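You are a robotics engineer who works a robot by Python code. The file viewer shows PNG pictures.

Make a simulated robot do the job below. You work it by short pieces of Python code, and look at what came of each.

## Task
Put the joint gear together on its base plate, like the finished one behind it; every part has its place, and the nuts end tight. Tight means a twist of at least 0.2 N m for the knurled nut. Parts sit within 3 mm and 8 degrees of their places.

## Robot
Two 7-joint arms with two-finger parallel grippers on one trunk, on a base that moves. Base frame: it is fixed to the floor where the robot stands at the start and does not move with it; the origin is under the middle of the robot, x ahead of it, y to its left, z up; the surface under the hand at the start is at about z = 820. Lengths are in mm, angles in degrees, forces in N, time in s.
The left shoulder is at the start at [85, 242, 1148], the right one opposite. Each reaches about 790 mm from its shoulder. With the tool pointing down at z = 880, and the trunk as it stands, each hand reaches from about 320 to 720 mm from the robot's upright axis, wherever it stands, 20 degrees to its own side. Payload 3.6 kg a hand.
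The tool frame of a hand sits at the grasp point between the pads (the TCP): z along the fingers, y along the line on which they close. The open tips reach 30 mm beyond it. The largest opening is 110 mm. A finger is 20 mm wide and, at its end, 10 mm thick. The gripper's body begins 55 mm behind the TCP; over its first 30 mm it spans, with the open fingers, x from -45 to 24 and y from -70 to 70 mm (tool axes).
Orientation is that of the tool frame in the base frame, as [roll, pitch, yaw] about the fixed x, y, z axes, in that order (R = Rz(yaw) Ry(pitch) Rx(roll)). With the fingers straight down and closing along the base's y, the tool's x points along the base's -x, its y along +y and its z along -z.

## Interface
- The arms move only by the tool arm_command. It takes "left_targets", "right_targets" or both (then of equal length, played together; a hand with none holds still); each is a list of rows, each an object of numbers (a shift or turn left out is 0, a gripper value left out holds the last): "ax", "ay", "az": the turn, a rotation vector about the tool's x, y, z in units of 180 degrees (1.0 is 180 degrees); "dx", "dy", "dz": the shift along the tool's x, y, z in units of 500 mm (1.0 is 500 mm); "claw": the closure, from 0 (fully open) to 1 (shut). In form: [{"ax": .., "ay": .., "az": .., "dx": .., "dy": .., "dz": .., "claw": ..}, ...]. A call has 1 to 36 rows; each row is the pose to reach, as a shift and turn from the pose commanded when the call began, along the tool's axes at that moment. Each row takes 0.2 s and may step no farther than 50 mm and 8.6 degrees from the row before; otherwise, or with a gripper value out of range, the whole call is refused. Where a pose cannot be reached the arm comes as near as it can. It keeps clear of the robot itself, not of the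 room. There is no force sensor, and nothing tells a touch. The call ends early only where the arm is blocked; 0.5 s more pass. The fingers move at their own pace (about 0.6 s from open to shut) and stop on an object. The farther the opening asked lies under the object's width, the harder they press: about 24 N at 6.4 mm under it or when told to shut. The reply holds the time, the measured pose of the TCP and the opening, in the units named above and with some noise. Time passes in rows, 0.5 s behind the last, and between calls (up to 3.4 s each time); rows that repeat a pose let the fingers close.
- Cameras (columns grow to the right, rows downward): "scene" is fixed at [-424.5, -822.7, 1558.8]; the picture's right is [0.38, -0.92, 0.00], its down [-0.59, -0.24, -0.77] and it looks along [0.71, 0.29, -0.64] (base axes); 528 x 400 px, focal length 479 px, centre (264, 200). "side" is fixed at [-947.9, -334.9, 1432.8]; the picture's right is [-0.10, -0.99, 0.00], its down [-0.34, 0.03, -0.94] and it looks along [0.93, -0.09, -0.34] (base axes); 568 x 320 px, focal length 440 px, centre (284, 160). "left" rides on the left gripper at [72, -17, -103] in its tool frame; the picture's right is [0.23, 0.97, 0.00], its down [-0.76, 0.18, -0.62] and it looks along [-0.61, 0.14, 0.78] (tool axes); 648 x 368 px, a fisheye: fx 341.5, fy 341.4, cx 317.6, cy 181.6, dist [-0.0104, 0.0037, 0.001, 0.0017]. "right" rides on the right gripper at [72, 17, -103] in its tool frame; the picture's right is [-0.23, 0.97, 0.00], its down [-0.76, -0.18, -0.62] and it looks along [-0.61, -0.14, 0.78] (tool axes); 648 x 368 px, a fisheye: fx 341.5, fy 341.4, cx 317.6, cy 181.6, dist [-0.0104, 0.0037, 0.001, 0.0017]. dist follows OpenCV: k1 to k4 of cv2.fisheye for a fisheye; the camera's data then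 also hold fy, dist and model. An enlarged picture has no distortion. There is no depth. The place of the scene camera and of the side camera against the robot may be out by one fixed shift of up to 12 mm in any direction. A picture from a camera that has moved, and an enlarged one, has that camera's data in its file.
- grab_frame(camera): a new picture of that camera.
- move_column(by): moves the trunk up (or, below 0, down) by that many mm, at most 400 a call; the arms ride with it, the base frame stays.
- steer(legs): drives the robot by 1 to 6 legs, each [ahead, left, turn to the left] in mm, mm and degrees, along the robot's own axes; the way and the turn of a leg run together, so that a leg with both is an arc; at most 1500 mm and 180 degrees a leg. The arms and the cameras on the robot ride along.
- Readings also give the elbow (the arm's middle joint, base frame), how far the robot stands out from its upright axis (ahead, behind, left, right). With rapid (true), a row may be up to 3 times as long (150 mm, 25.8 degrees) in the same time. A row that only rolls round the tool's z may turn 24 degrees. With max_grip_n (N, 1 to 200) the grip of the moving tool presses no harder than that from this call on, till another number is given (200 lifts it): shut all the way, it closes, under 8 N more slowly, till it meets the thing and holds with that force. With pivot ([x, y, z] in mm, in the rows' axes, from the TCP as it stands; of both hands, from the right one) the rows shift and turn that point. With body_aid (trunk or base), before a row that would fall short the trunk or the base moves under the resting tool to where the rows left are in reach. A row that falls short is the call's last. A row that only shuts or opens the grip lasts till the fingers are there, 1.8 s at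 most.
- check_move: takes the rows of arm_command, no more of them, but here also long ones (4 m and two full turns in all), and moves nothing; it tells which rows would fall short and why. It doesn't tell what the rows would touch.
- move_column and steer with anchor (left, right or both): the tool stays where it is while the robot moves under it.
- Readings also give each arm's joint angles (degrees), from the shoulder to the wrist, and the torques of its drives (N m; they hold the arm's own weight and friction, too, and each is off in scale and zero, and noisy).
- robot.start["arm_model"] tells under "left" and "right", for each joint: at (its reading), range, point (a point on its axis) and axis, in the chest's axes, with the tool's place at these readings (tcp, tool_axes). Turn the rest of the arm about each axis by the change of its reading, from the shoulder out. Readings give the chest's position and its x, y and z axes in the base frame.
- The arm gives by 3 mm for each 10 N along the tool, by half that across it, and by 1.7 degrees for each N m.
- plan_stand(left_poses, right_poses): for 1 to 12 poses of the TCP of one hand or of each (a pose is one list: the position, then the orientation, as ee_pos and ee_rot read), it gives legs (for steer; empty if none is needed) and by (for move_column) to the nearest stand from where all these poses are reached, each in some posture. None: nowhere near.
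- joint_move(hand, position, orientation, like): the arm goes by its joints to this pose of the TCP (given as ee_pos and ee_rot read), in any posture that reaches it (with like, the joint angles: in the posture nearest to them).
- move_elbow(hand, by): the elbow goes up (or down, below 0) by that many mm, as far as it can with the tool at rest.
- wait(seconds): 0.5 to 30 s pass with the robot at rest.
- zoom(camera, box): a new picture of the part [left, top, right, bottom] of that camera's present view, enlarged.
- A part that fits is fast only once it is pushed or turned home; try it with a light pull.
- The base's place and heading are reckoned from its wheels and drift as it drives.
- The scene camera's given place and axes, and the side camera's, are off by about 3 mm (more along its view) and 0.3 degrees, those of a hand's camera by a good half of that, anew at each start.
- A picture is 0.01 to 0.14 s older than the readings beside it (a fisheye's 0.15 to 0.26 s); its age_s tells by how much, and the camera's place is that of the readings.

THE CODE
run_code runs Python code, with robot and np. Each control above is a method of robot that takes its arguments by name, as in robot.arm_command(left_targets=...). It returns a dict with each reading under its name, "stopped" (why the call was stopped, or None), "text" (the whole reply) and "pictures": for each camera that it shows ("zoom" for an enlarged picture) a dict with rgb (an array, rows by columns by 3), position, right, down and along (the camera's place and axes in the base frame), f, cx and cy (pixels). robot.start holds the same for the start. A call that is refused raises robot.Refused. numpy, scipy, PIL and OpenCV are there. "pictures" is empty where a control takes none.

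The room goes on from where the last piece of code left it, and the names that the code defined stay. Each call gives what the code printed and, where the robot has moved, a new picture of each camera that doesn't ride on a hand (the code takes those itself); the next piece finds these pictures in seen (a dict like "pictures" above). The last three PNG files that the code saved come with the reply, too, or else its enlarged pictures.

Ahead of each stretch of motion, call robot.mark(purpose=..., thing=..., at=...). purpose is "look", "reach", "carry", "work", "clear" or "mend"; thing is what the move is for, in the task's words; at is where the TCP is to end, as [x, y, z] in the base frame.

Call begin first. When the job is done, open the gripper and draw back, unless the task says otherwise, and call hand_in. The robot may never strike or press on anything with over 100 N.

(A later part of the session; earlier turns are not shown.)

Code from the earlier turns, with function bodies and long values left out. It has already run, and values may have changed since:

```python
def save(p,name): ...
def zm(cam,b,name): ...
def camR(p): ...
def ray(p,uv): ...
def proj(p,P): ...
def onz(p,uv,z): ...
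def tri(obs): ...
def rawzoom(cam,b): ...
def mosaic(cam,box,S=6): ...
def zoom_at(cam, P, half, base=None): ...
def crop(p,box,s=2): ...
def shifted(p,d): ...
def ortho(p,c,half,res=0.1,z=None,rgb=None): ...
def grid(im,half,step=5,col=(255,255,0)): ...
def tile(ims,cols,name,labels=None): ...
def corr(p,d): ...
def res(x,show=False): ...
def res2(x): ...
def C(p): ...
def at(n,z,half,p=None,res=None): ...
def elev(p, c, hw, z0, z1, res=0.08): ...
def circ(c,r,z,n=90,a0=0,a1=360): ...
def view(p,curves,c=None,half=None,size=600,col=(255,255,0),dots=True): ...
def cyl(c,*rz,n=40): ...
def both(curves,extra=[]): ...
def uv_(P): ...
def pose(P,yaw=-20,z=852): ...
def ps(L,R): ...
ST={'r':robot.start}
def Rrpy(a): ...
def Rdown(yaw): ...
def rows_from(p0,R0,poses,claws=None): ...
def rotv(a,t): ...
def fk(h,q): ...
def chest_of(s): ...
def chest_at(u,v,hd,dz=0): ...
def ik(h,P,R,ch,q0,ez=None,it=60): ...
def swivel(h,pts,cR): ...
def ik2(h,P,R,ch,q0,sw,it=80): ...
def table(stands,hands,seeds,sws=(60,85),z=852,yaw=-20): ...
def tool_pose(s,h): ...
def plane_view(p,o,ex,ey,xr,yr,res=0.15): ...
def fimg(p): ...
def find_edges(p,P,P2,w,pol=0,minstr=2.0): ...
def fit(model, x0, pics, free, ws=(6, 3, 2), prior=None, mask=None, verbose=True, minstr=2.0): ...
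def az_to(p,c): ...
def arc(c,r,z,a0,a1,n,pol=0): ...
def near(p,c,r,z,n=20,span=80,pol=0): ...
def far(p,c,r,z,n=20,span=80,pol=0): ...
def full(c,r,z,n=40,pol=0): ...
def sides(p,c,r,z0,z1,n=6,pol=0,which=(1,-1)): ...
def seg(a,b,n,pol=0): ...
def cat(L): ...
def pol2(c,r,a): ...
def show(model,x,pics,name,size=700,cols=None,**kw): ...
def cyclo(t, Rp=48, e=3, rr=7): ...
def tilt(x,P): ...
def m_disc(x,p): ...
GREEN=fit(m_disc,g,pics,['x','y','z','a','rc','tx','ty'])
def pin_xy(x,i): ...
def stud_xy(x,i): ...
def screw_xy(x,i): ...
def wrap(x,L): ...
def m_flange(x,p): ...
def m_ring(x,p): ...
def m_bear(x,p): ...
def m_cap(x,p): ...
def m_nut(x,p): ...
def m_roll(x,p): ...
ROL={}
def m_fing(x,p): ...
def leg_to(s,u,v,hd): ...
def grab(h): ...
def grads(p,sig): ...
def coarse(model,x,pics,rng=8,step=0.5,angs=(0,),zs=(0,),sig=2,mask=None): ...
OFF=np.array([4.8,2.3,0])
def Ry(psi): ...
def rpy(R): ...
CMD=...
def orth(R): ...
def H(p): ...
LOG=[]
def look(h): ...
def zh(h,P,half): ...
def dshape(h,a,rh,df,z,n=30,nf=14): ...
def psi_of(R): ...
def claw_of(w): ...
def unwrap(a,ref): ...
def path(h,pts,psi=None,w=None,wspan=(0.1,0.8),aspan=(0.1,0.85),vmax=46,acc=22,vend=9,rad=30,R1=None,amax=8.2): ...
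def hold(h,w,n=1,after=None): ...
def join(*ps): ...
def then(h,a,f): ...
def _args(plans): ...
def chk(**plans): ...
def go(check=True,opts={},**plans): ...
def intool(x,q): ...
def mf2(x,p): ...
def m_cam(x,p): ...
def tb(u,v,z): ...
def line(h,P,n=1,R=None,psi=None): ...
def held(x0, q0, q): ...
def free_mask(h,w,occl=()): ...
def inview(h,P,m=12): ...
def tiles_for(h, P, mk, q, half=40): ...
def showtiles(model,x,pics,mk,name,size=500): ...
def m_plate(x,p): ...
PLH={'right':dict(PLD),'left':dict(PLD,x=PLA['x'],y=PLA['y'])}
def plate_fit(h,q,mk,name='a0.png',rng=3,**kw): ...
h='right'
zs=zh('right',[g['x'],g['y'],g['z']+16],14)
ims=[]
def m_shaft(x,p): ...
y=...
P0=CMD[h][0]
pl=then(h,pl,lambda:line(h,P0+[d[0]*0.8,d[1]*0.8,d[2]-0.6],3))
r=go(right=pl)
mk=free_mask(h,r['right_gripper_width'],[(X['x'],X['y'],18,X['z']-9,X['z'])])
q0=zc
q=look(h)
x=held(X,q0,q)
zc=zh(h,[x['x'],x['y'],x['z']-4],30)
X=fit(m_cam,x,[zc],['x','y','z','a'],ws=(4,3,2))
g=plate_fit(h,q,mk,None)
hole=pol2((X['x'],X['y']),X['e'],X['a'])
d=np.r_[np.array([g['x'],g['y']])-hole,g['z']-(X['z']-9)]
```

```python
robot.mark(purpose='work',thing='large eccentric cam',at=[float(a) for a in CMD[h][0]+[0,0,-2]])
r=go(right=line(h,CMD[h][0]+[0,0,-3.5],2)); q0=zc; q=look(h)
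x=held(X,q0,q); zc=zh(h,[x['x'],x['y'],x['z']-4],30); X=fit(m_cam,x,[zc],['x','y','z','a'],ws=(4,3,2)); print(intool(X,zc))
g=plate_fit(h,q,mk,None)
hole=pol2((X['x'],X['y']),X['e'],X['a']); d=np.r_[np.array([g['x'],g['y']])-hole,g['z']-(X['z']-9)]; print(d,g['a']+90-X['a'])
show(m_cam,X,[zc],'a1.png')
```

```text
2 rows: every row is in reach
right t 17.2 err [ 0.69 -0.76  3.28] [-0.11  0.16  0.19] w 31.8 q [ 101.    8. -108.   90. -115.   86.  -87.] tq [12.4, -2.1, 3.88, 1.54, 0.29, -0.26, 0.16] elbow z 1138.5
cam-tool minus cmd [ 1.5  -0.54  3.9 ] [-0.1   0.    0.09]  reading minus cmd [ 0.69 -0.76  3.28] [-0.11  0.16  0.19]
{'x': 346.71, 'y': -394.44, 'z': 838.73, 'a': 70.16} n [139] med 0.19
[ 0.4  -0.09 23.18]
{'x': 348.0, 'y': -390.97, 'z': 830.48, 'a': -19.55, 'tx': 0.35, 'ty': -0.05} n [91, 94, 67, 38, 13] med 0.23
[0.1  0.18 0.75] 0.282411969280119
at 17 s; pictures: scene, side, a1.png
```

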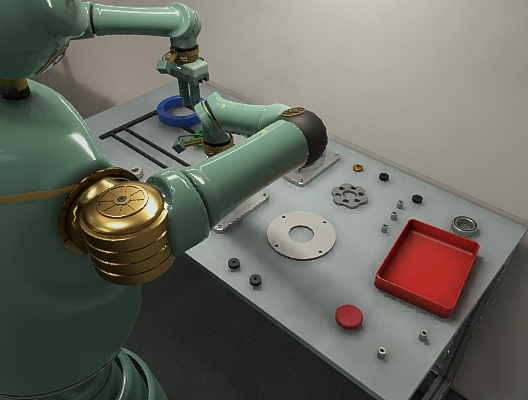

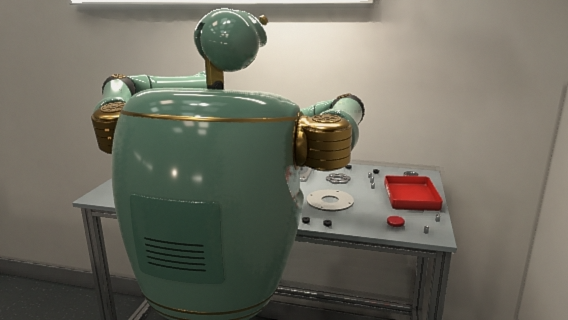

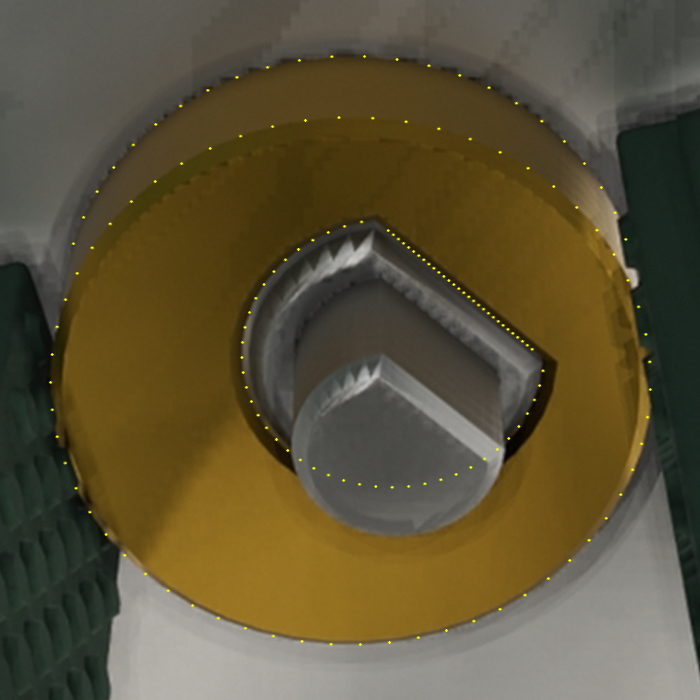

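```python
def m_roll(x,p):
    c=(x['x'],x['y']);z=x['z'];ch=x['ch']
    L=[full(c,x['r'],z-ch,36),full(c,x['rh'],z,24),sides(p,c,x['r'],z-x['h']+1.5,z-1.5,10)]
    if x.get('bot',1): L.append(near(p,c,x['r'],z-x['h']+ch,16,80))
    return wrap(x,L)
RD=dict(r=6.5,h=18,rh=4.0,ch=0.4)
CMD_=CMD['left']; ql=look('left'); save(ql,'a0.png'); ims=[]
RP={}
for n in ['rA','rB']:
    x=dict(RD,x=ROL[n]['x']+OFF[0],y=ROL[n]['y']+OFF[1],z=836.5); z=zh('left',[x['x'],x['y'],830],22)
    x=coarse(m_roll,x,[z],5,0.25); x=fit(m_roll,x,[z],['x','y','rh','h','r'],ws=(5,3,2)); RP[n]=x; ims.append(view(z,[m_roll(x,z)[0]],size=500))
x=dict(GREEN,x=GREEN['x']+OFF[0],y=GREEN['y']+OFF[1]); z=zh('left',[x['x'],x['y'],832],55)
mkl=free_mask('left',28)
x=coarse(m_disc,x,[z],5,0.25,mask=mkl); x=fit(m_disc,x,[z],['x','y','z','a'],ws=(5,3,2),mask=mkl); ims.append(view(z,[m_disc(x,z)[0]],size=500))
tile(ims,3,'a1.png')
```

```text
cam-tool minus cmd [-1.99  1.69  3.11] [-0.07  0.   -0.1 ]  reading minus cmd [-1.63  1.57  2.6 ] [-0.15  0.16  0.  ]
{'x': 526.5, 'y': -314.33, 'rh': 4.08, 'h': 18.74, 'r': 6.49} n [88] med 0.18
{'x': 489.63, 'y': -360.31, 'rh': 4.09, 'h': 18.63, 'r': 6.52} n [92] med 0.13
{'x': 562.43, 'y': -239.29, 'z': 836.18, 'a': -2.85} n [226] med 0.61
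at 17 s; pictures: a0.png, a1.png
```

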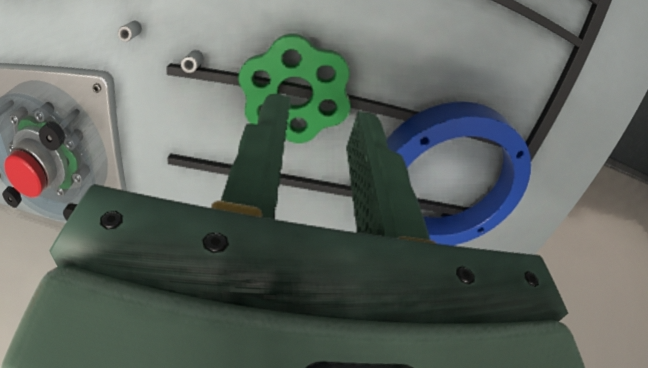

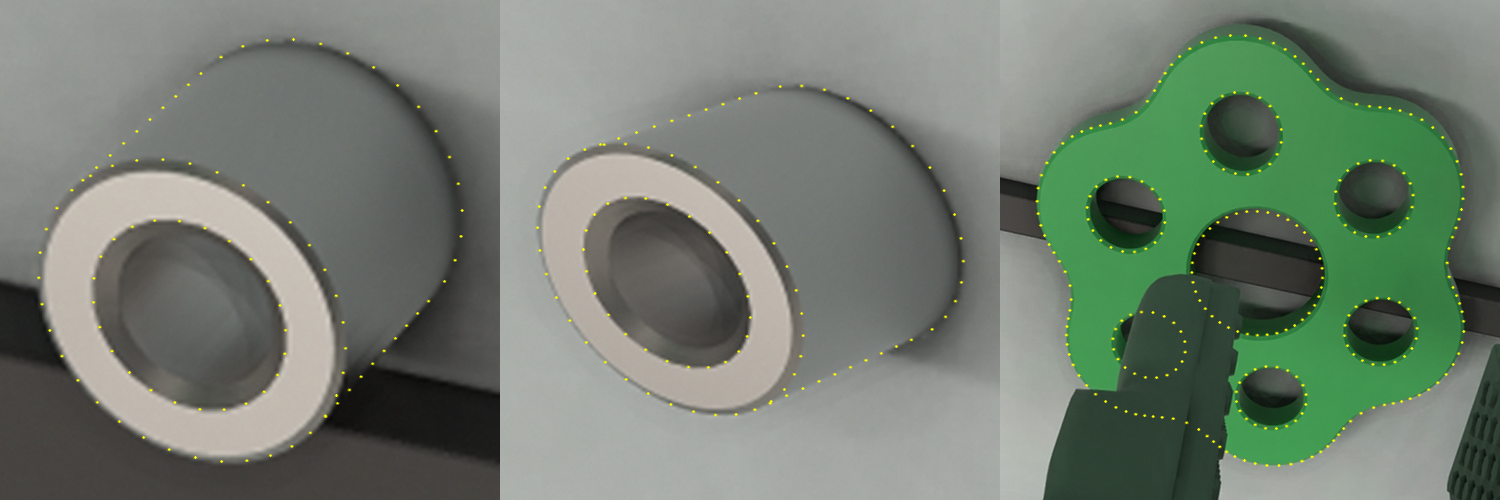

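```python
CMD['left']=(CMD['left'][0]+[-1.3,1.7,3.0],CMD['left'][1])
OFFR=np.array([4.5,-0.5,0])
def mark(purpose,thing,P): robot.mark(purpose=purpose,thing=thing,at=[float(a) for a in P])
def up(P,z): return np.array([P[0],P[1],z],float)
def release(h,w,unload=0):
    if unload: a=line(h,CMD[h][0]+[0,0,unload]); return join(a,hold(h,w,1,a))
    return hold(h,w,1)
def desc(pl): print([np.r_[uv_(p[0]),p[0][2]].round().astype(int).tolist() for p in pl['poses']])
h='right'; mark('clear','large eccentric cam',up(CMD[h][0],880))
go(check=False,right=release(h,42,1.5))
PG=up(np.array([ROL['rG']['x'],ROL['rG']['y'],0])+OFFR,858.5)
plr=path(h,[up(CMD[h][0],925),up(PG,915),PG],psi=-90,w=28,wspan=(0.15,1),rad=40)
PA=np.array([RP['rA']['x'],RP['rA']['y'],859.5])
pll=join(hold('left',None,6),path('left',[up(PA,915),PA],rad=40))
desc(plr);desc(pll)
mark('reach','rollers',PA)
r=go(right=plr,left=pll)
def see_roll(h,P,name=None,rng=4,free=('x','y','z'),q=None,**kw):
    q=look(h) if q is None else q; x=dict(RD,x=P[0],y=P[1],z=P[2],**kw); z=zh(h,[x['x'],x['y'],x['z']-8],22); mk=free_mask(h,ST['r'][h+'_gripper_width']+2)
    x=coarse(m_roll,x,[z],rng,0.2,zs=(-2,-1,0,1,2),sig=3,mask=mk); x=fit(m_roll,x,[z],list(free),ws=(8,4,3),mask=mk,prior={k_:(0,1.5) for k_ in free if k_ in('tx','ty')} or None)
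    print(h,'roller top in tool',intool(x,z)); P=m_roll(x,z)[0]
    return x,z,view(z,[P[mk(z,P)]],c=[x['x'],x['y'],x['z']-8],half=20,size=500)
RD.update(rh=4.08,h=18.3)
xl,zl,i1=see_roll('left',up(PA,836.5)); xr,zr,i2=see_roll('right',up(PG,836.8)); tile([i1,i2],2,'a0.png')
```

```text
right t 17.9 err [0.69 1.14 2.28] [-0.06  0.08 -0.01] w 41.8 q [ 101.    8. -108.   90. -115.   86.  -87.] tq [13.36, -1.95, 4.39, 0.32, 0.12, 0.03, 0.12] elbow z 1138.5
[[458, -255, 882], [455, -270, 919], [446, -314, 924], [436, -359, 923], [427, -403, 922], [417, -448, 921], [408, -493, 920], [398, -537, 919], [389, -582, 918], [380, -627, 918], [370, -671, 917], [361, -716, 916], [353, -752, 901], [352, -757, 874], [352, -757, 858]]
[[577, -25, 968], [577, -25, 968], [577, -25, 968], [577, -25, 968], [577, -25, 968], [577, -25, 968], [581, -41, 959], [589, -70, 943], [597, -102, 922], [601, -117, 894], [602, -118, 872], [602, -118, 860]]
15 rows: every row is in reach
right t 21.4 err [-0.05 -0.4   0.  ] [0.03 0.09 0.2 ] w 28.0 q [ 110.   96. -117.  114. -124.   88.  -96.] tq [6.21, -2.85, 5.93, 1.45, -0.19, -0.03, 0.22] elbow z 1131.7
left t 21.4 err [ 0.9  -1.07 -0.7 ] [-0.15  0.16  0.  ] w 28.4 q [  95.   20. -100.   64.  118.  -92.   71.] tq [12.5, 0.25, 4.73, -0.46, 0.03, -0.04, 0.05] elbow z 1115.0
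cam-tool minus cmd [ 0.23 -1.44  1.13] [-0.19  0.   -0.16]  reading minus cmd [ 0.9  -1.07 -0.7 ] [-0.15  0.16  0.  ]
{'x': 526.22, 'y': -314.19, 'z': 839.28} n [92] med 0.2
left roller top in tool [ 1.05  1.38 21.34]
cam-tool minus cmd [-0.98 -1.1   0.61] [-0.09  0.17  0.25]  reading minus cmd [-0.05 -0.4   0.  ] [0.03 0.09 0.2 ]
{'x': 74.68, 'y': -833.1, 'z': 836.36} n [91] med 0.21
right roller top in tool [-0.58 -0.25 22.75]
at 21 s; pictures: scene, side, a0.png
```

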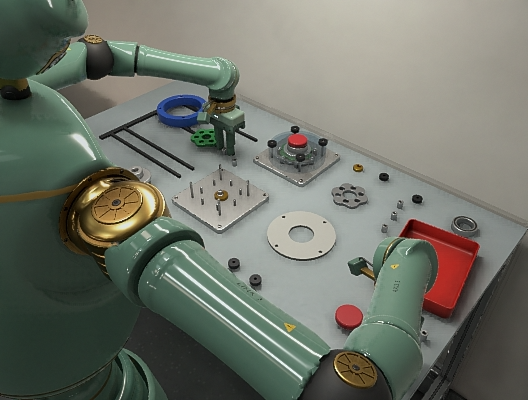

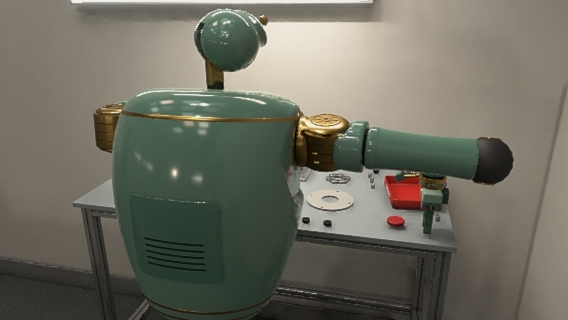

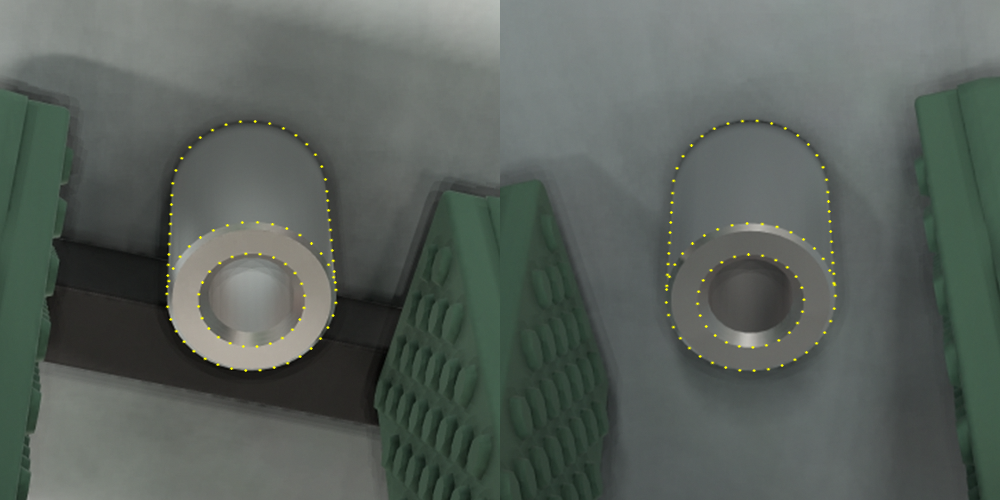

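```python
def centre_close(h,d,w=0):
    d=np.array(d,float)
    if np.linalg.norm(d)<0.5: return hold(h,w,1)
    a=line(h,CMD[h][0]+CMD[h][1]@d); return join(a,hold(h,w,1,a))
dl=intool(xl,zl); dr=intool(xr,zr)
go(left=centre_close('left',[dl[0],dl[1]*1.1,0]),right=centre_close('right',[dr[0],dr[1],1.5]))
def pin_hover(h,i,zt=21.3,gap=3.5): return np.r_[pin_xy(PLH[h],i),830.7+17+gap+18+zt]
PLH['right'].update(x=347,y=-390.6,z=830.7); PLH['left'].update(x=347.3,y=-389.8,z=831.5)
h='left'; P=pin_hover(h,3); pl=path(h,[up(CMD[h][0],928),up(P,928),P],rad=28); desc(pl)
mark('carry','roller',P+[0,0,-20]); r=go(left=pl)
DONE=[]
def m_plate2(x,p):
    # plate with the rollers that are on
    P=[m_plate(dict(x,pins=[i for i in range(7) if i not in DONE]),p)]
    for i in x.get('rolls',DONE):
        c=pin_xy(x,i); P.append(wrap(x,[full(c,6.5,x['z']+17.6,24),near(p,c,6.5,x['z']+0.4,8,70)]))
    return cat(P)
def plate_fit(h,q,mk,name='a0.png',rng=3,model=None,**kw):
    model=model or m_plate2
    g=dict(PLH[h],tx=0,ty=0,**kw); TP=tiles_for(h,model(g,q)[0],mk,q)
    g=coarse(model,g,TP,rng,0.25,angs=(-0.5,0,0.5),zs=(-3,-2,-1,0,1,2,3),sig=3,mask=mk)
    g=fit(model,g,TP,['x','y','z','a'],ws=(8,4),mask=mk,verbose=False)
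    g=fit(model,g,TP,['x','y','z','a','tx','ty'],ws=(5,3),mask=mk,prior={'tx':(0,0.3),'ty':(0,0.3)})
    if name: showtiles(model,g,TP,mk,name,400)
    PLH[h].update({k_:0.5*(g[k_]+PLH[h][k_]) for k_ in 'xyza'}); LOG[-1]['plate']=dict(g); return g
def onplate(g,xy,z): return tilt(g,np.array([[xy[0],xy[1],g['z']+z]]))[0]
def roll_over_pin(h,i,zt=21.3,name='a0.png',rng=3):
    q=look(h); P=q['tp']+q['tR']@[0,0,zt]
    x,z,im=see_roll(h,P,q=q,rng=2.4,free=('x','y','z','tx','ty'),tx=0,ty=0)
    mk=free_mask(h,ST['r'][h+'_gripper_width'],[(x['x'],x['y'],8,x['z']-18,x['z'])]); g=plate_fit(h,q,mk,name,rng)
    b=tilt(x,np.array([[x['x'],x['y'],x['z']-18]]))[0]; t=onplate(g,pin_xy(g,i),0); d=t-b
    c=pin_xy(g,i); im2=view(z,[tilt(g,np.vstack([circ(c,3,g['z']+15.5,24),circ(c,3,g['z'],24)]))],c=[x['x'],x['y'],x['z']-18],half=20,size=500,col=(255,0,0))
    tile([im,im2],2,'a1.png'); print('pin foot minus roller bottom',d); return d,x,g
d,x,g=roll_over_pin('left',3)
```

```text
2 rows: every row is in reach
left t 22.0 err [ 0.17 -0.65 -1.2 ] [-0.15  0.16  0.  ] w 11.6 q [  95.   20. -100.   64.  118.  -92.   71.] tq [12.49, 0.11, 4.68, -0.5, 0.02, -0.06, 0.07] elbow z 1114.6
right t 22.0 err [-1.02 -0.03  0.4 ] [0.07 0.19 0.2 ] w 11.6 q [ 110.   96. -118.  114. -124.   88.  -96.] tq [5.99, -2.89, 5.86, 1.3, -0.11, -0.08, 0.17] elbow z 1131.7
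[[601, -117, 882], [595, -121, 921], [560, -147, 928], [523, -174, 928], [491, -198, 926], [479, -207, 906], [479, -207, 890]]
7 rows: every row is in reach
left t 23.9 err [-0.05 -2.03 -1.9 ] [-0.12  0.26  0.  ] w 11.6 q [ 102.   20. -104.   96.  117.  -90.  102.] tq [10.85, 0.71, 5.0, -0.15, -0.07, 0.07, 0.05] elbow z 1148.5
cam-tool minus cmd [-1.37 -1.35 -1.7 ] [-0.12  0.09 -0.13]  reading minus cmd [-0.05 -2.03 -1.9 ] [-0.12  0.26  0.  ]
{'x': 380.52, 'y': -357.26, 'z': 867.02, 'tx': -0.17, 'ty': -0.14} n [45] med 0.09
left roller top in tool [-0.51  0.29 21.78]
{'x': 346.35, 'y': -391.19, 'z': 830.8, 'a': -19.64, 'tx': -0.19, 'ty': 0.08} n [100, 96, 37, 39, 15, 18] med 0.16
pin foot minus roller bottom [ -0.07  -0.14 -18.39]
at 24 s; pictures: scene, side, a0.png, a1.png
```

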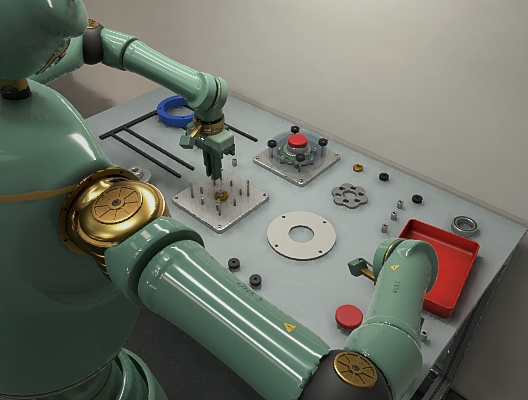

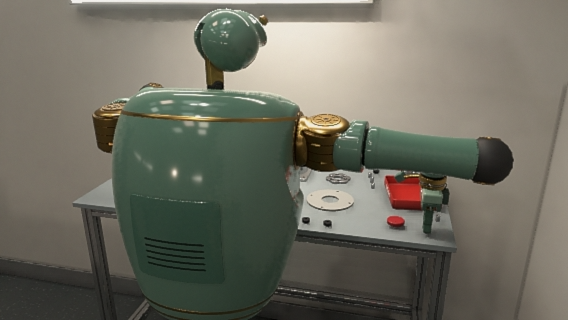

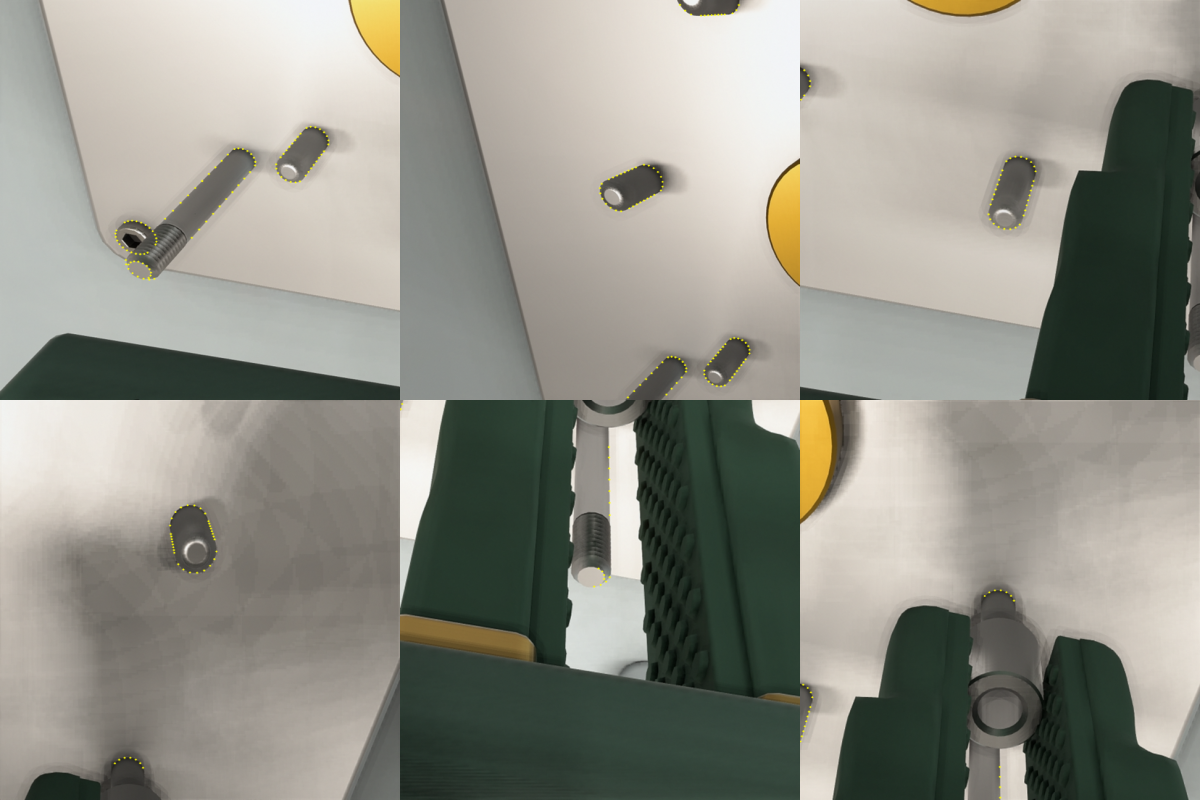

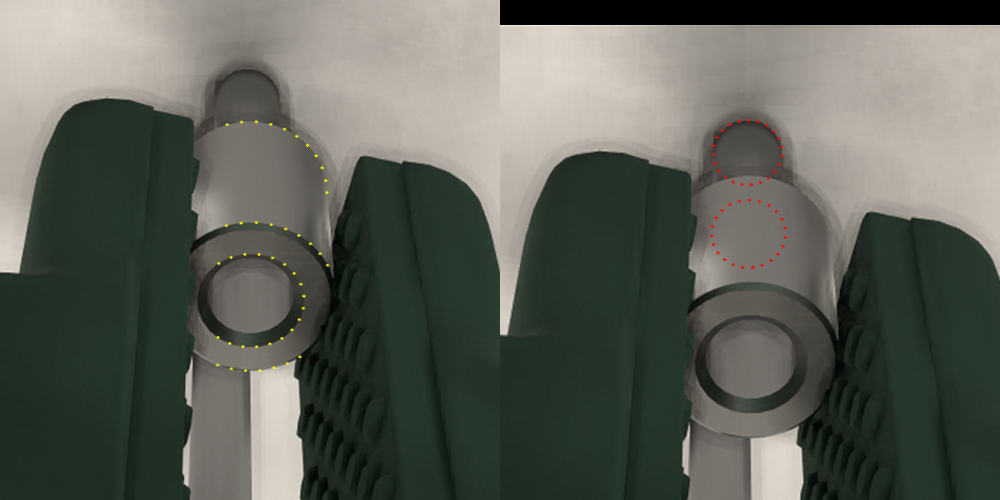

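```python
def insert(h,d,extra=1.0,n=3,first=0.5):
    P0=CMD[h][0]; e=np.array([d[0],d[1],0])
    if np.hypot(d[0],d[1])>0.35:
        a=line(h,P0+e+[0,0,-first]); return then(h,a,lambda:line(h,P0+e+[0,0,d[2]-extra],n))
    return line(h,P0+e+[0,0,d[2]-extra],n)
def see_roll(h,P,name=None,rng=4,free=('x','y','z'),q=None,**kw):
    q=look(h) if q is None else q; x=dict(RD,x=P[0],y=P[1],z=P[2],**kw); z=zh(h,[x['x'],x['y'],x['z']-8],22); mk=free_mask(h,max(ST['r'][h+'_gripper_width'],15.5))
    x=coarse(m_roll,x,[z],rng,0.2,zs=(-2,-1,0,1,2),sig=3,mask=mk); x=fit(m_roll,x,[z],list(free),ws=(8,4,3),mask=mk,prior={k_:(0,1.5) for k_ in free if k_ in('tx','ty')} or None)
    print(h,'roller top in tool',intool(x,z)); P=m_roll(x,z)[0]
    return x,z,view(z,[P[mk(z,P)]],c=[x['x'],x['y'],x['z']-8],half=20,size=500)
r=go(left=insert('left',d))
d,x,g=roll_over_pin('left',3,name=None)
```

```text
3 rows: every row is in reach
left t 24.8 err [-0.39  0.11 -1.31] [-0.03  0.22  0.  ] w 11.6 q [ 100.   20. -105.   95.  114.  -89.  102.] tq [10.35, 0.08, 5.24, -0.06, -0.02, 0.31, 0.05] elbow z 1135.5
cam-tool minus cmd [-1.6  -1.24 -1.06] [-0.    0.03 -0.09]  reading minus cmd [-0.39  0.11 -1.31] [-0.03  0.22  0.  ]
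{'x': 380.01, 'y': -357.23, 'z': 848.68, 'tx': 0.01, 'ty': 0.43} n [55] med 0.33
left roller top in tool [-0.27  0.24 21.38]
{'x': 345.87, 'y': -390.68, 'z': 830.99, 'a': -19.62, 'tx': -0.1, 'ty': 0.07} n [74, 89, 32, 32, 14] med 0.21
pin foot minus roller bottom [0.13 0.28 0.21]
at 25 s; pictures: scene, side, a1.png
```

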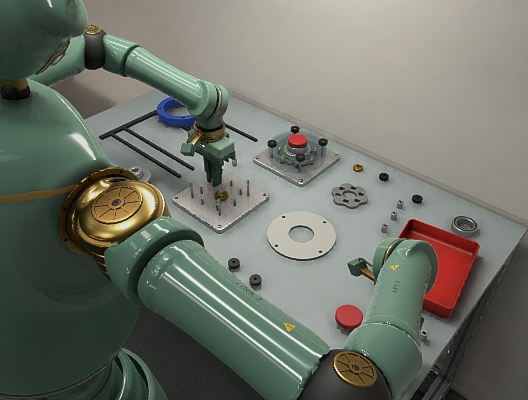

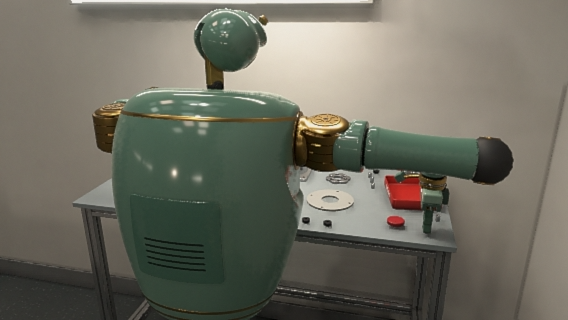

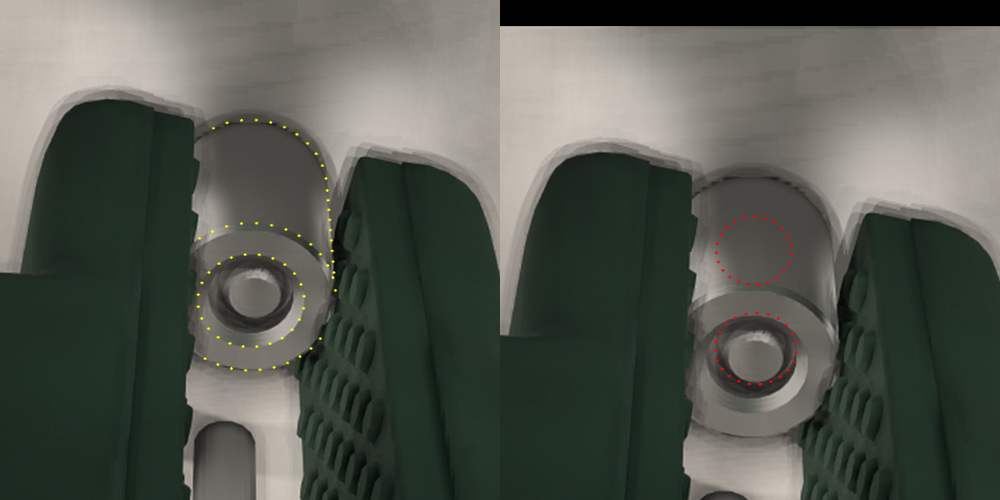

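```python
DONE.append(3); h='left'
mark('clear','roller',up(CMD[h][0],900)); go(check=False,left=release(h,26))
PB=np.array([RP['rB']['x']+0.7,RP['rB']['y']+1.0,858.5])
mark('reach','roller',PB); pl=path(h,[up(CMD[h][0],922),up(PB,922),PB],rad=26); desc(pl); go(left=pl)
xl,zl,i1=see_roll(h,up(PB,837.5)); tile([i1],1,'a0.png')
```

```text
left t 25.8 err [-0.09 -0.29 -1.81] [-0.03  0.22  0.  ] w 26.5 q [ 100.   20. -105.   95.  114.  -89.  101.] tq [11.09, 0.56, 4.93, 0.3, 0.04, 0.01, 0.11] elbow z 1136.7
[[479, -207, 890], [492, -203, 920], [530, -190, 922], [568, -178, 921], [583, -173, 895], [583, -173, 871], [583, -173, 858]]
7 rows: every row is in reach
left t 27.6 err [-0.03 -0.59 -1.6 ] [-0.03  0.22 -0.2 ] w 26.5 q [  95.   15. -101.   66.  118.  -92.   78.] tq [12.68, 0.56, 4.59, 0.43, -0.09, 0.02, 0.1] elbow z 1112.1
cam-tool minus cmd [-0.19 -0.73 -2.37] [ 0.01  0.05 -0.18]  reading minus cmd [-0.03 -0.59 -1.6 ] [-0.03  0.22 -0.2 ]
{'x': 489.42, 'y': -359.39, 'z': 835.7} n [92] med 0.2
left roller top in tool [ 0.88  0.37 20.43]
at 28 s; pictures: scene, side, a0.png
```

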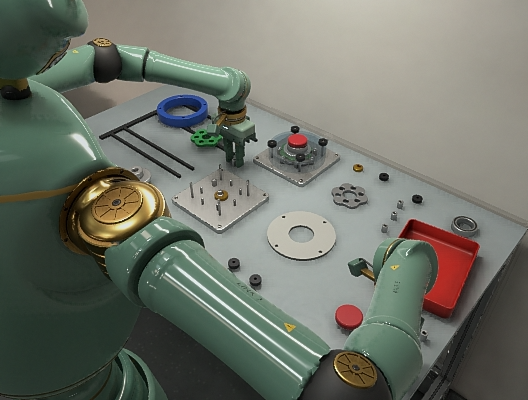

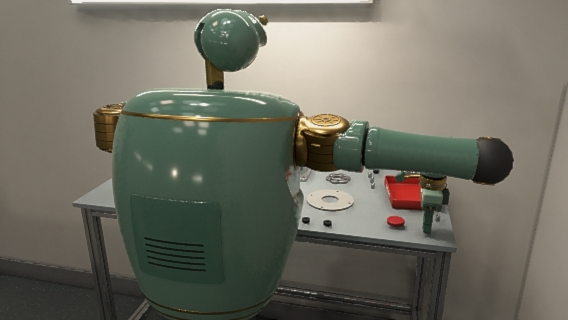

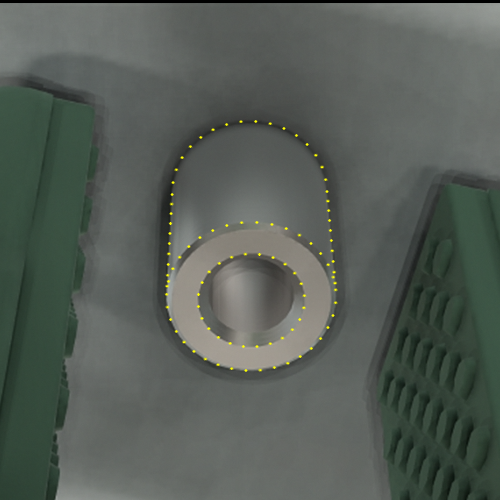

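```python
go(check=False,left=hold(h,0))
P=pin_hover(h,4,zt=20.6,gap=5)+[1.2,1.3,0]-[0.88*-0.94,0.88*0.34,0]*np.array([1,1,1]); pl=path(h,[up(CMD[h][0],928),up(P,928),P],rad=26); desc(pl)
mark('carry','roller',P+[0,0,-21]); r=go(left=pl)
d,x,g=roll_over_pin('left',4,zt=20.6)
```

```text
left t 28.2 err [ 0.47 -0.59 -1.7 ] [-0.06  0.13 -0.1 ] w 12.2 q [  95.   15. -101.   66.  117.  -92.   78.] tq [12.44, -0.2, 4.47, 0.54, 0.12, 0.04, 0.14] elbow z 1112.1
[[583, -173, 881], [577, -174, 921], [536, -184, 928], [492, -194, 928], [453, -203, 927], [438, -206, 906], [438, -206, 891]]
7 rows: every row is in reach
left t 30.1 err [-0.65 -1.44 -1.5 ] [-0.  0. -0.] w 12.2 q [ 104.   22. -107.  106.  115.  -88.  109.] tq [10.47, 0.76, 5.11, 0.58, -0.04, 0.05, 0.11] elbow z 1158.7
cam-tool minus cmd [-1.15 -0.42 -2.31] [ 0.14 -0.09 -0.15]  reading minus cmd [-0.65 -1.44 -1.5 ] [-0.  0. -0.]
{'x': 342.1, 'y': -341.9, 'z': 869.26, 'tx': 0.04, 'ty': -0.35} n [60] med 0.11
left roller top in tool [ 0.15  0.31 19.73]
{'x': 345.85, 'y': -390.2, 'z': 830.36, 'a': -19.65, 'tx': -0.17, 'ty': -0.06} n [110, 90, 71, 45] med 0.15
pin foot minus roller bottom [ -1.43  -0.58 -21.05]
at 30 s; pictures: scene, side, a0.png, a1.png
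```

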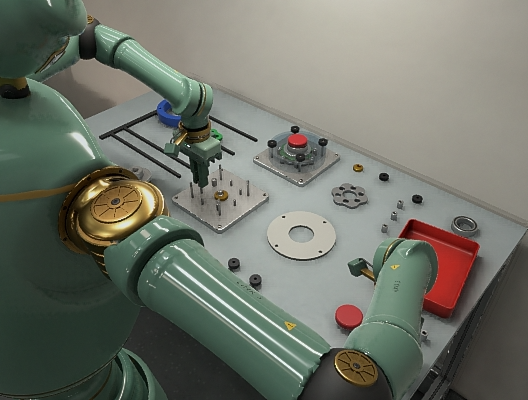

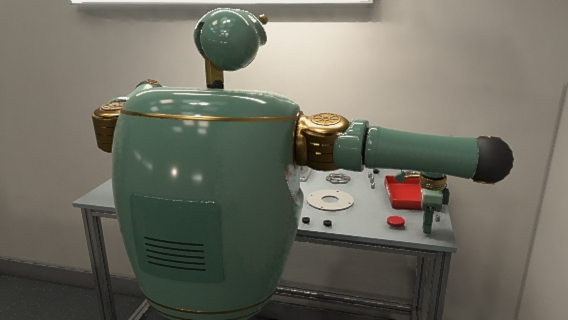

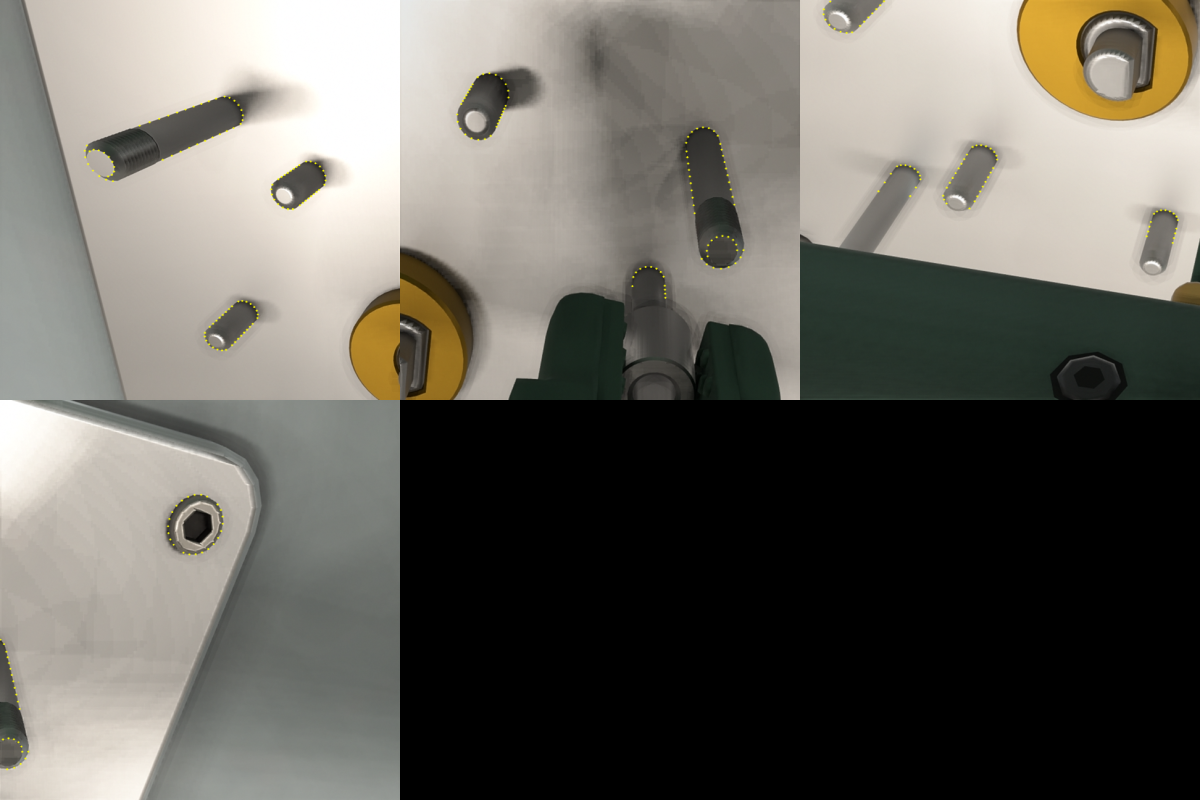

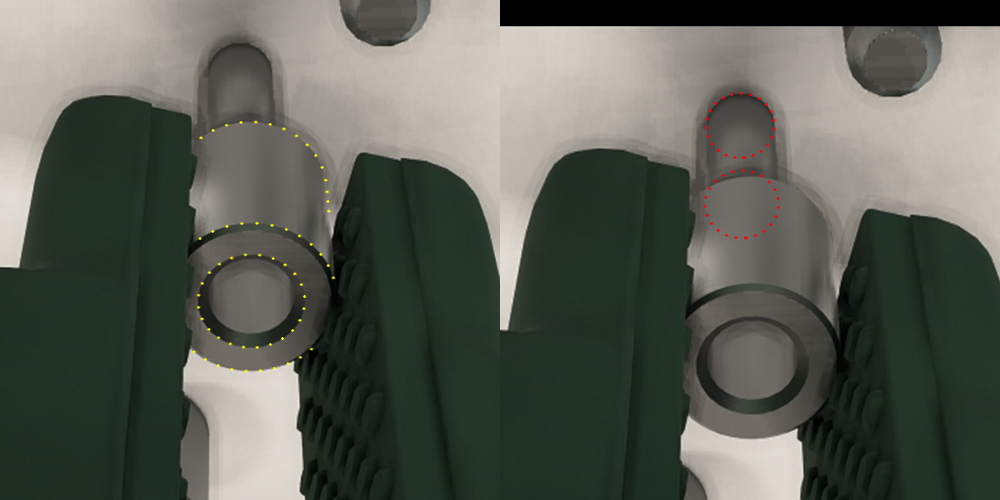

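```python
r=go(left=insert('left',d,first=2))
d,x,g=roll_over_pin('left',4,zt=20,name=None)
```

```text
4 rows: every row is in reach
left t 31.3 err [ 1.58 -1.16 -1.15] [ 0.09 -0.03 -0.  ] w 12.2 q [ 101.   21. -108.  105.  112.  -87.  109.] tq [10.22, -0.91, 5.12, 0.6, 0.16, 0.37, 0.1] elbow z 1146.5
cam-tool minus cmd [ 0.19 -0.27  0.64] [ 0.1  -0.08  0.04]  reading minus cmd [ 1.58 -1.16 -1.15] [ 0.09 -0.03 -0.  ]
{'x': 341.46, 'y': -342.34, 'z': 851.08, 'tx': 0.19, 'ty': 0.98} n [66] med 0.23
left roller top in tool [ 0.66  0.12 18.81]
{'x': 347.05, 'y': -389.78, 'z': 831.47, 'a': -19.45, 'tx': -0.18, 'ty': 0.05} n [107, 46, 43, 32, 25] med 0.15
pin foot minus roller bottom [ 0.67  0.22 -1.76]
at 31 s; pictures: scene, side, a1.png
```

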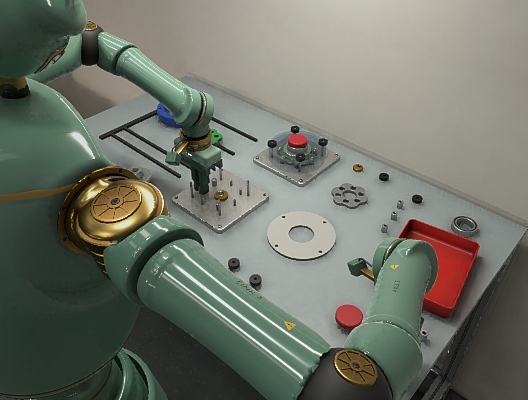

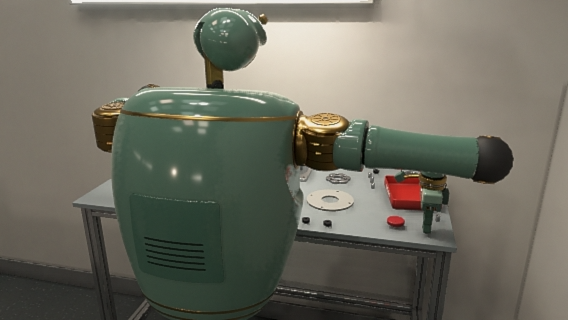

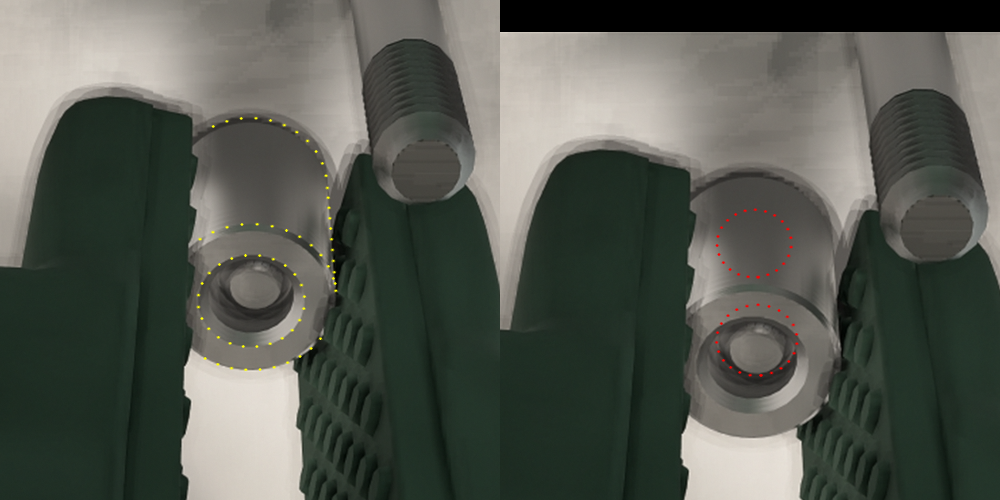

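```python
DONE.append(4); h='left'
mark('clear','roller',tb(530,-10,950)); go(check=False,left=release(h,24))
pll=path(h,[up(CMD[h][0],930),tb(530,-10,950)],rad=35)
h='right'; P=pin_hover(h,5,zt=21.5,gap=4); plr=path(h,[up(CMD[h][0],925),up(P,927),P],rad=28); desc(plr); desc(pll)
mark('carry','roller',P+[0,0,-21]); r=go(left=pll,right=plr)
d,x,g=roll_over_pin('right',5,zt=21.5)
```

```text
left t 31.9 err [-0.52 -1.06 -2.95] [ 0.09 -0.03 -0.  ] w 23.8 q [ 101.   21. -108.  105.  112.  -87.  109.] tq [9.95, 0.08, 4.98, 0.37, 0.06, 0.05, 0.06] elbow z 1146.5
[[352, -758, 880], [353, -749, 919], [358, -705, 925], [363, -660, 925], [368, -615, 926], [373, -569, 926], [379, -524, 926], [384, -479, 926], [389, -434, 926], [394, -389, 926], [400, -343, 927], [405, -298, 927], [410, -257, 926], [412, -240, 907], [412, -240, 891]]
[[437, -207, 891], [443, -195, 926], [462, -157, 935], [480, -117, 939], [499, -78, 943], [516, -43, 946], [527, -19, 949], [534, -6, 950]]
15 rows: every row is in reach
left t 35.3 err [-0.01  0.48 -2.1 ] [ 0.09 -0.03 -0.  ] w 23.8 q [ 109.   46. -103.   93.  126. -100.   76.] tq [10.78, 0.03, 4.99, -0.53, 0.04, 0.01, 0.08] elbow z 1175.8
right t 35.3 err [ 0.12 -0.83 -0.3 ] [-0.06  0.13  0.2 ] w 11.7 q [ 102.    8. -102.  100. -119.   93.  -25.] tq [15.04, -0.74, 6.2, 0.65, -0.2, -0.19, 0.21] elbow z 1144.5
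cam-tool minus cmd [ 0.48 -1.71  0.64] [-0.05  0.12  0.17]  reading minus cmd [ 0.12 -0.83 -0.3 ] [-0.06  0.13  0.2 ]
{'x': 305.53, 'y': -368.96, 'z': 867.66, 'tx': 2.88, 'ty': -1.05} n [53] med 0.5
right roller top in tool [-2.69 -0.52 24.18]
{'x': 347.39, 'y': -392.04, 'z': 823.65, 'a': -19.64, 'tx': 0.38, 'ty': -0.39} n [127, 96, 115] med 0.2
pin foot minus roller bottom [  1.05   1.81 -26.14]
at 35 s; pictures: scene, side, a0.png, a1.png
```

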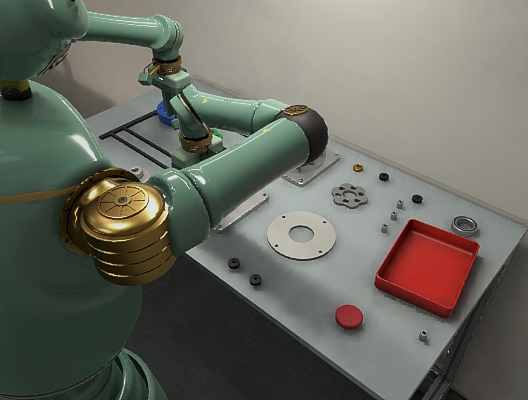

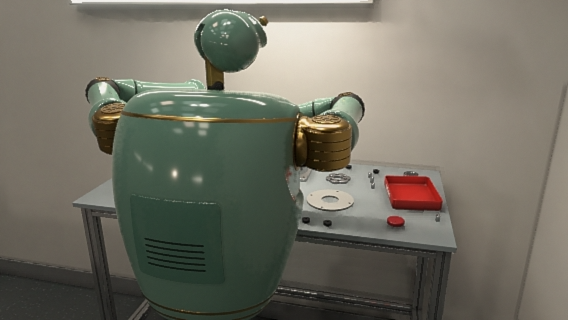

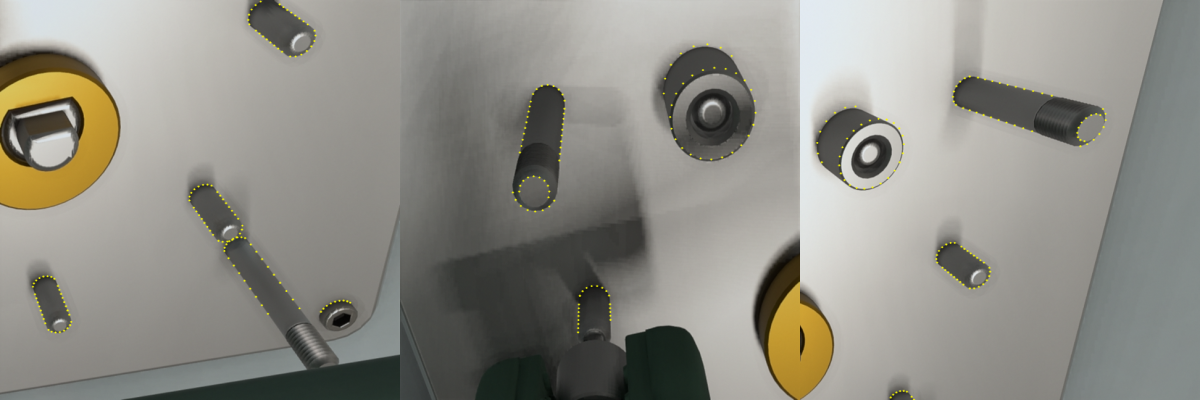

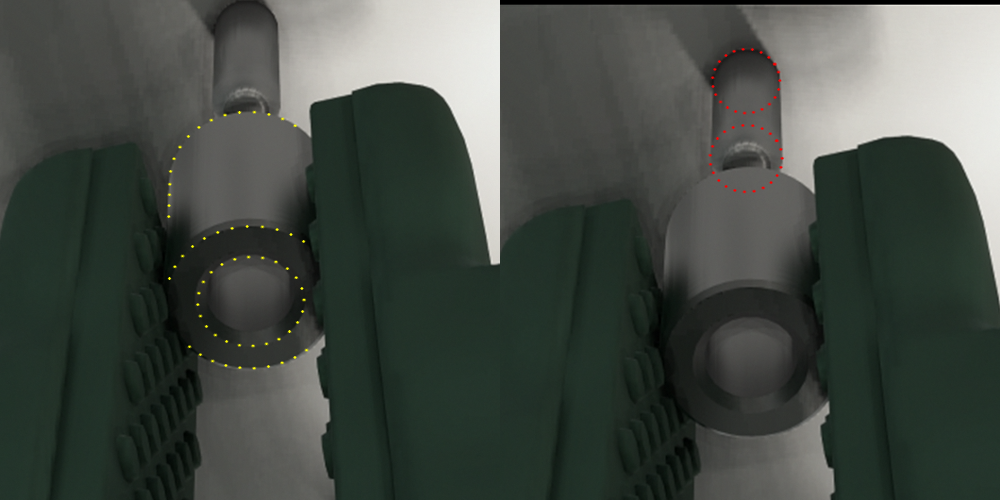

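```python
ST['r']=r=robot.wait(seconds=0.5); print(r['clock'],np.array(r['right_ee_pos'])-CMD['right'][0])
def m_roll(x,p):
    c=(x['x'],x['y']);z=x['z'];ch=x['ch']
    L=[full(c,x['r'],z-ch,36),near(p,c,x['r']-ch,z,16,70),full(c,x['rh'],z,24),full(c,x['rh']-0.8,z-0.8,24),sides(p,c,x['r'],z-x['h']+1.5,z-1.5,10)]
    if x.get('bot',1): L.append(near(p,c,x['r'],z-x['h']+ch,24,80))
    return wrap(x,L)
RD.update(h=18.0,ch=0.4,rh=4.05)
def see_roll(h,P,name=None,rng=4,free=('x','y','z'),q=None,zs=(-3,-2,-1,0,1,2,3),**kw):
    q=look(h) if q is None else q; x=dict(RD,x=P[0],y=P[1],z=P[2],**kw); z=zh(h,[x['x'],x['y'],x['z']-8],22); mk=free_mask(h,max(ST['r'][h+'_gripper_width'],15.5))
    x=coarse(m_roll,x,[z],rng,0.1,zs=zs,sig=1.5,mask=mk); x=fit(m_roll,x,[z],list(free),ws=(3,2.5,2),mask=mk,prior={k_:(0,1.0) for k_ in free if k_ in('tx','ty')} or None,minstr=1.0)
    print(h,'roller top in tool',intool(x,z)); P=m_roll(x,z)[0]
    return x,z,view(z,[P[mk(z,P)]],c=[x['x'],x['y'],x['z']-8],half=14,size=600)
d,x,g=roll_over_pin('right',5,zt=21.5)
```

```text
35.8 [ 0.22 -0.93 -0.2 ]
cam-tool minus cmd [ 0.58 -1.81  0.74] [-0.05  0.12  0.17]  reading minus cmd [ 0.22 -0.93 -0.2 ] [-0.06  0.13  0.2 ]
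{'x': 307.15, 'y': -366.57, 'z': 872.3, 'tx': 0.29, 'ty': -0.1} n [105] med 0.22
right roller top in tool [ 0.17  0.09 19.64]
{'x': 347.28, 'y': -392.2, 'z': 830.55, 'a': -19.62, 'tx': 0.22, 'ty': -0.16} n [117, 88, 110] med 0.22
pin foot minus roller bottom [ -0.39   0.05 -23.76]
at 36 s; pictures: scene, side, a0.png, a1.png
```

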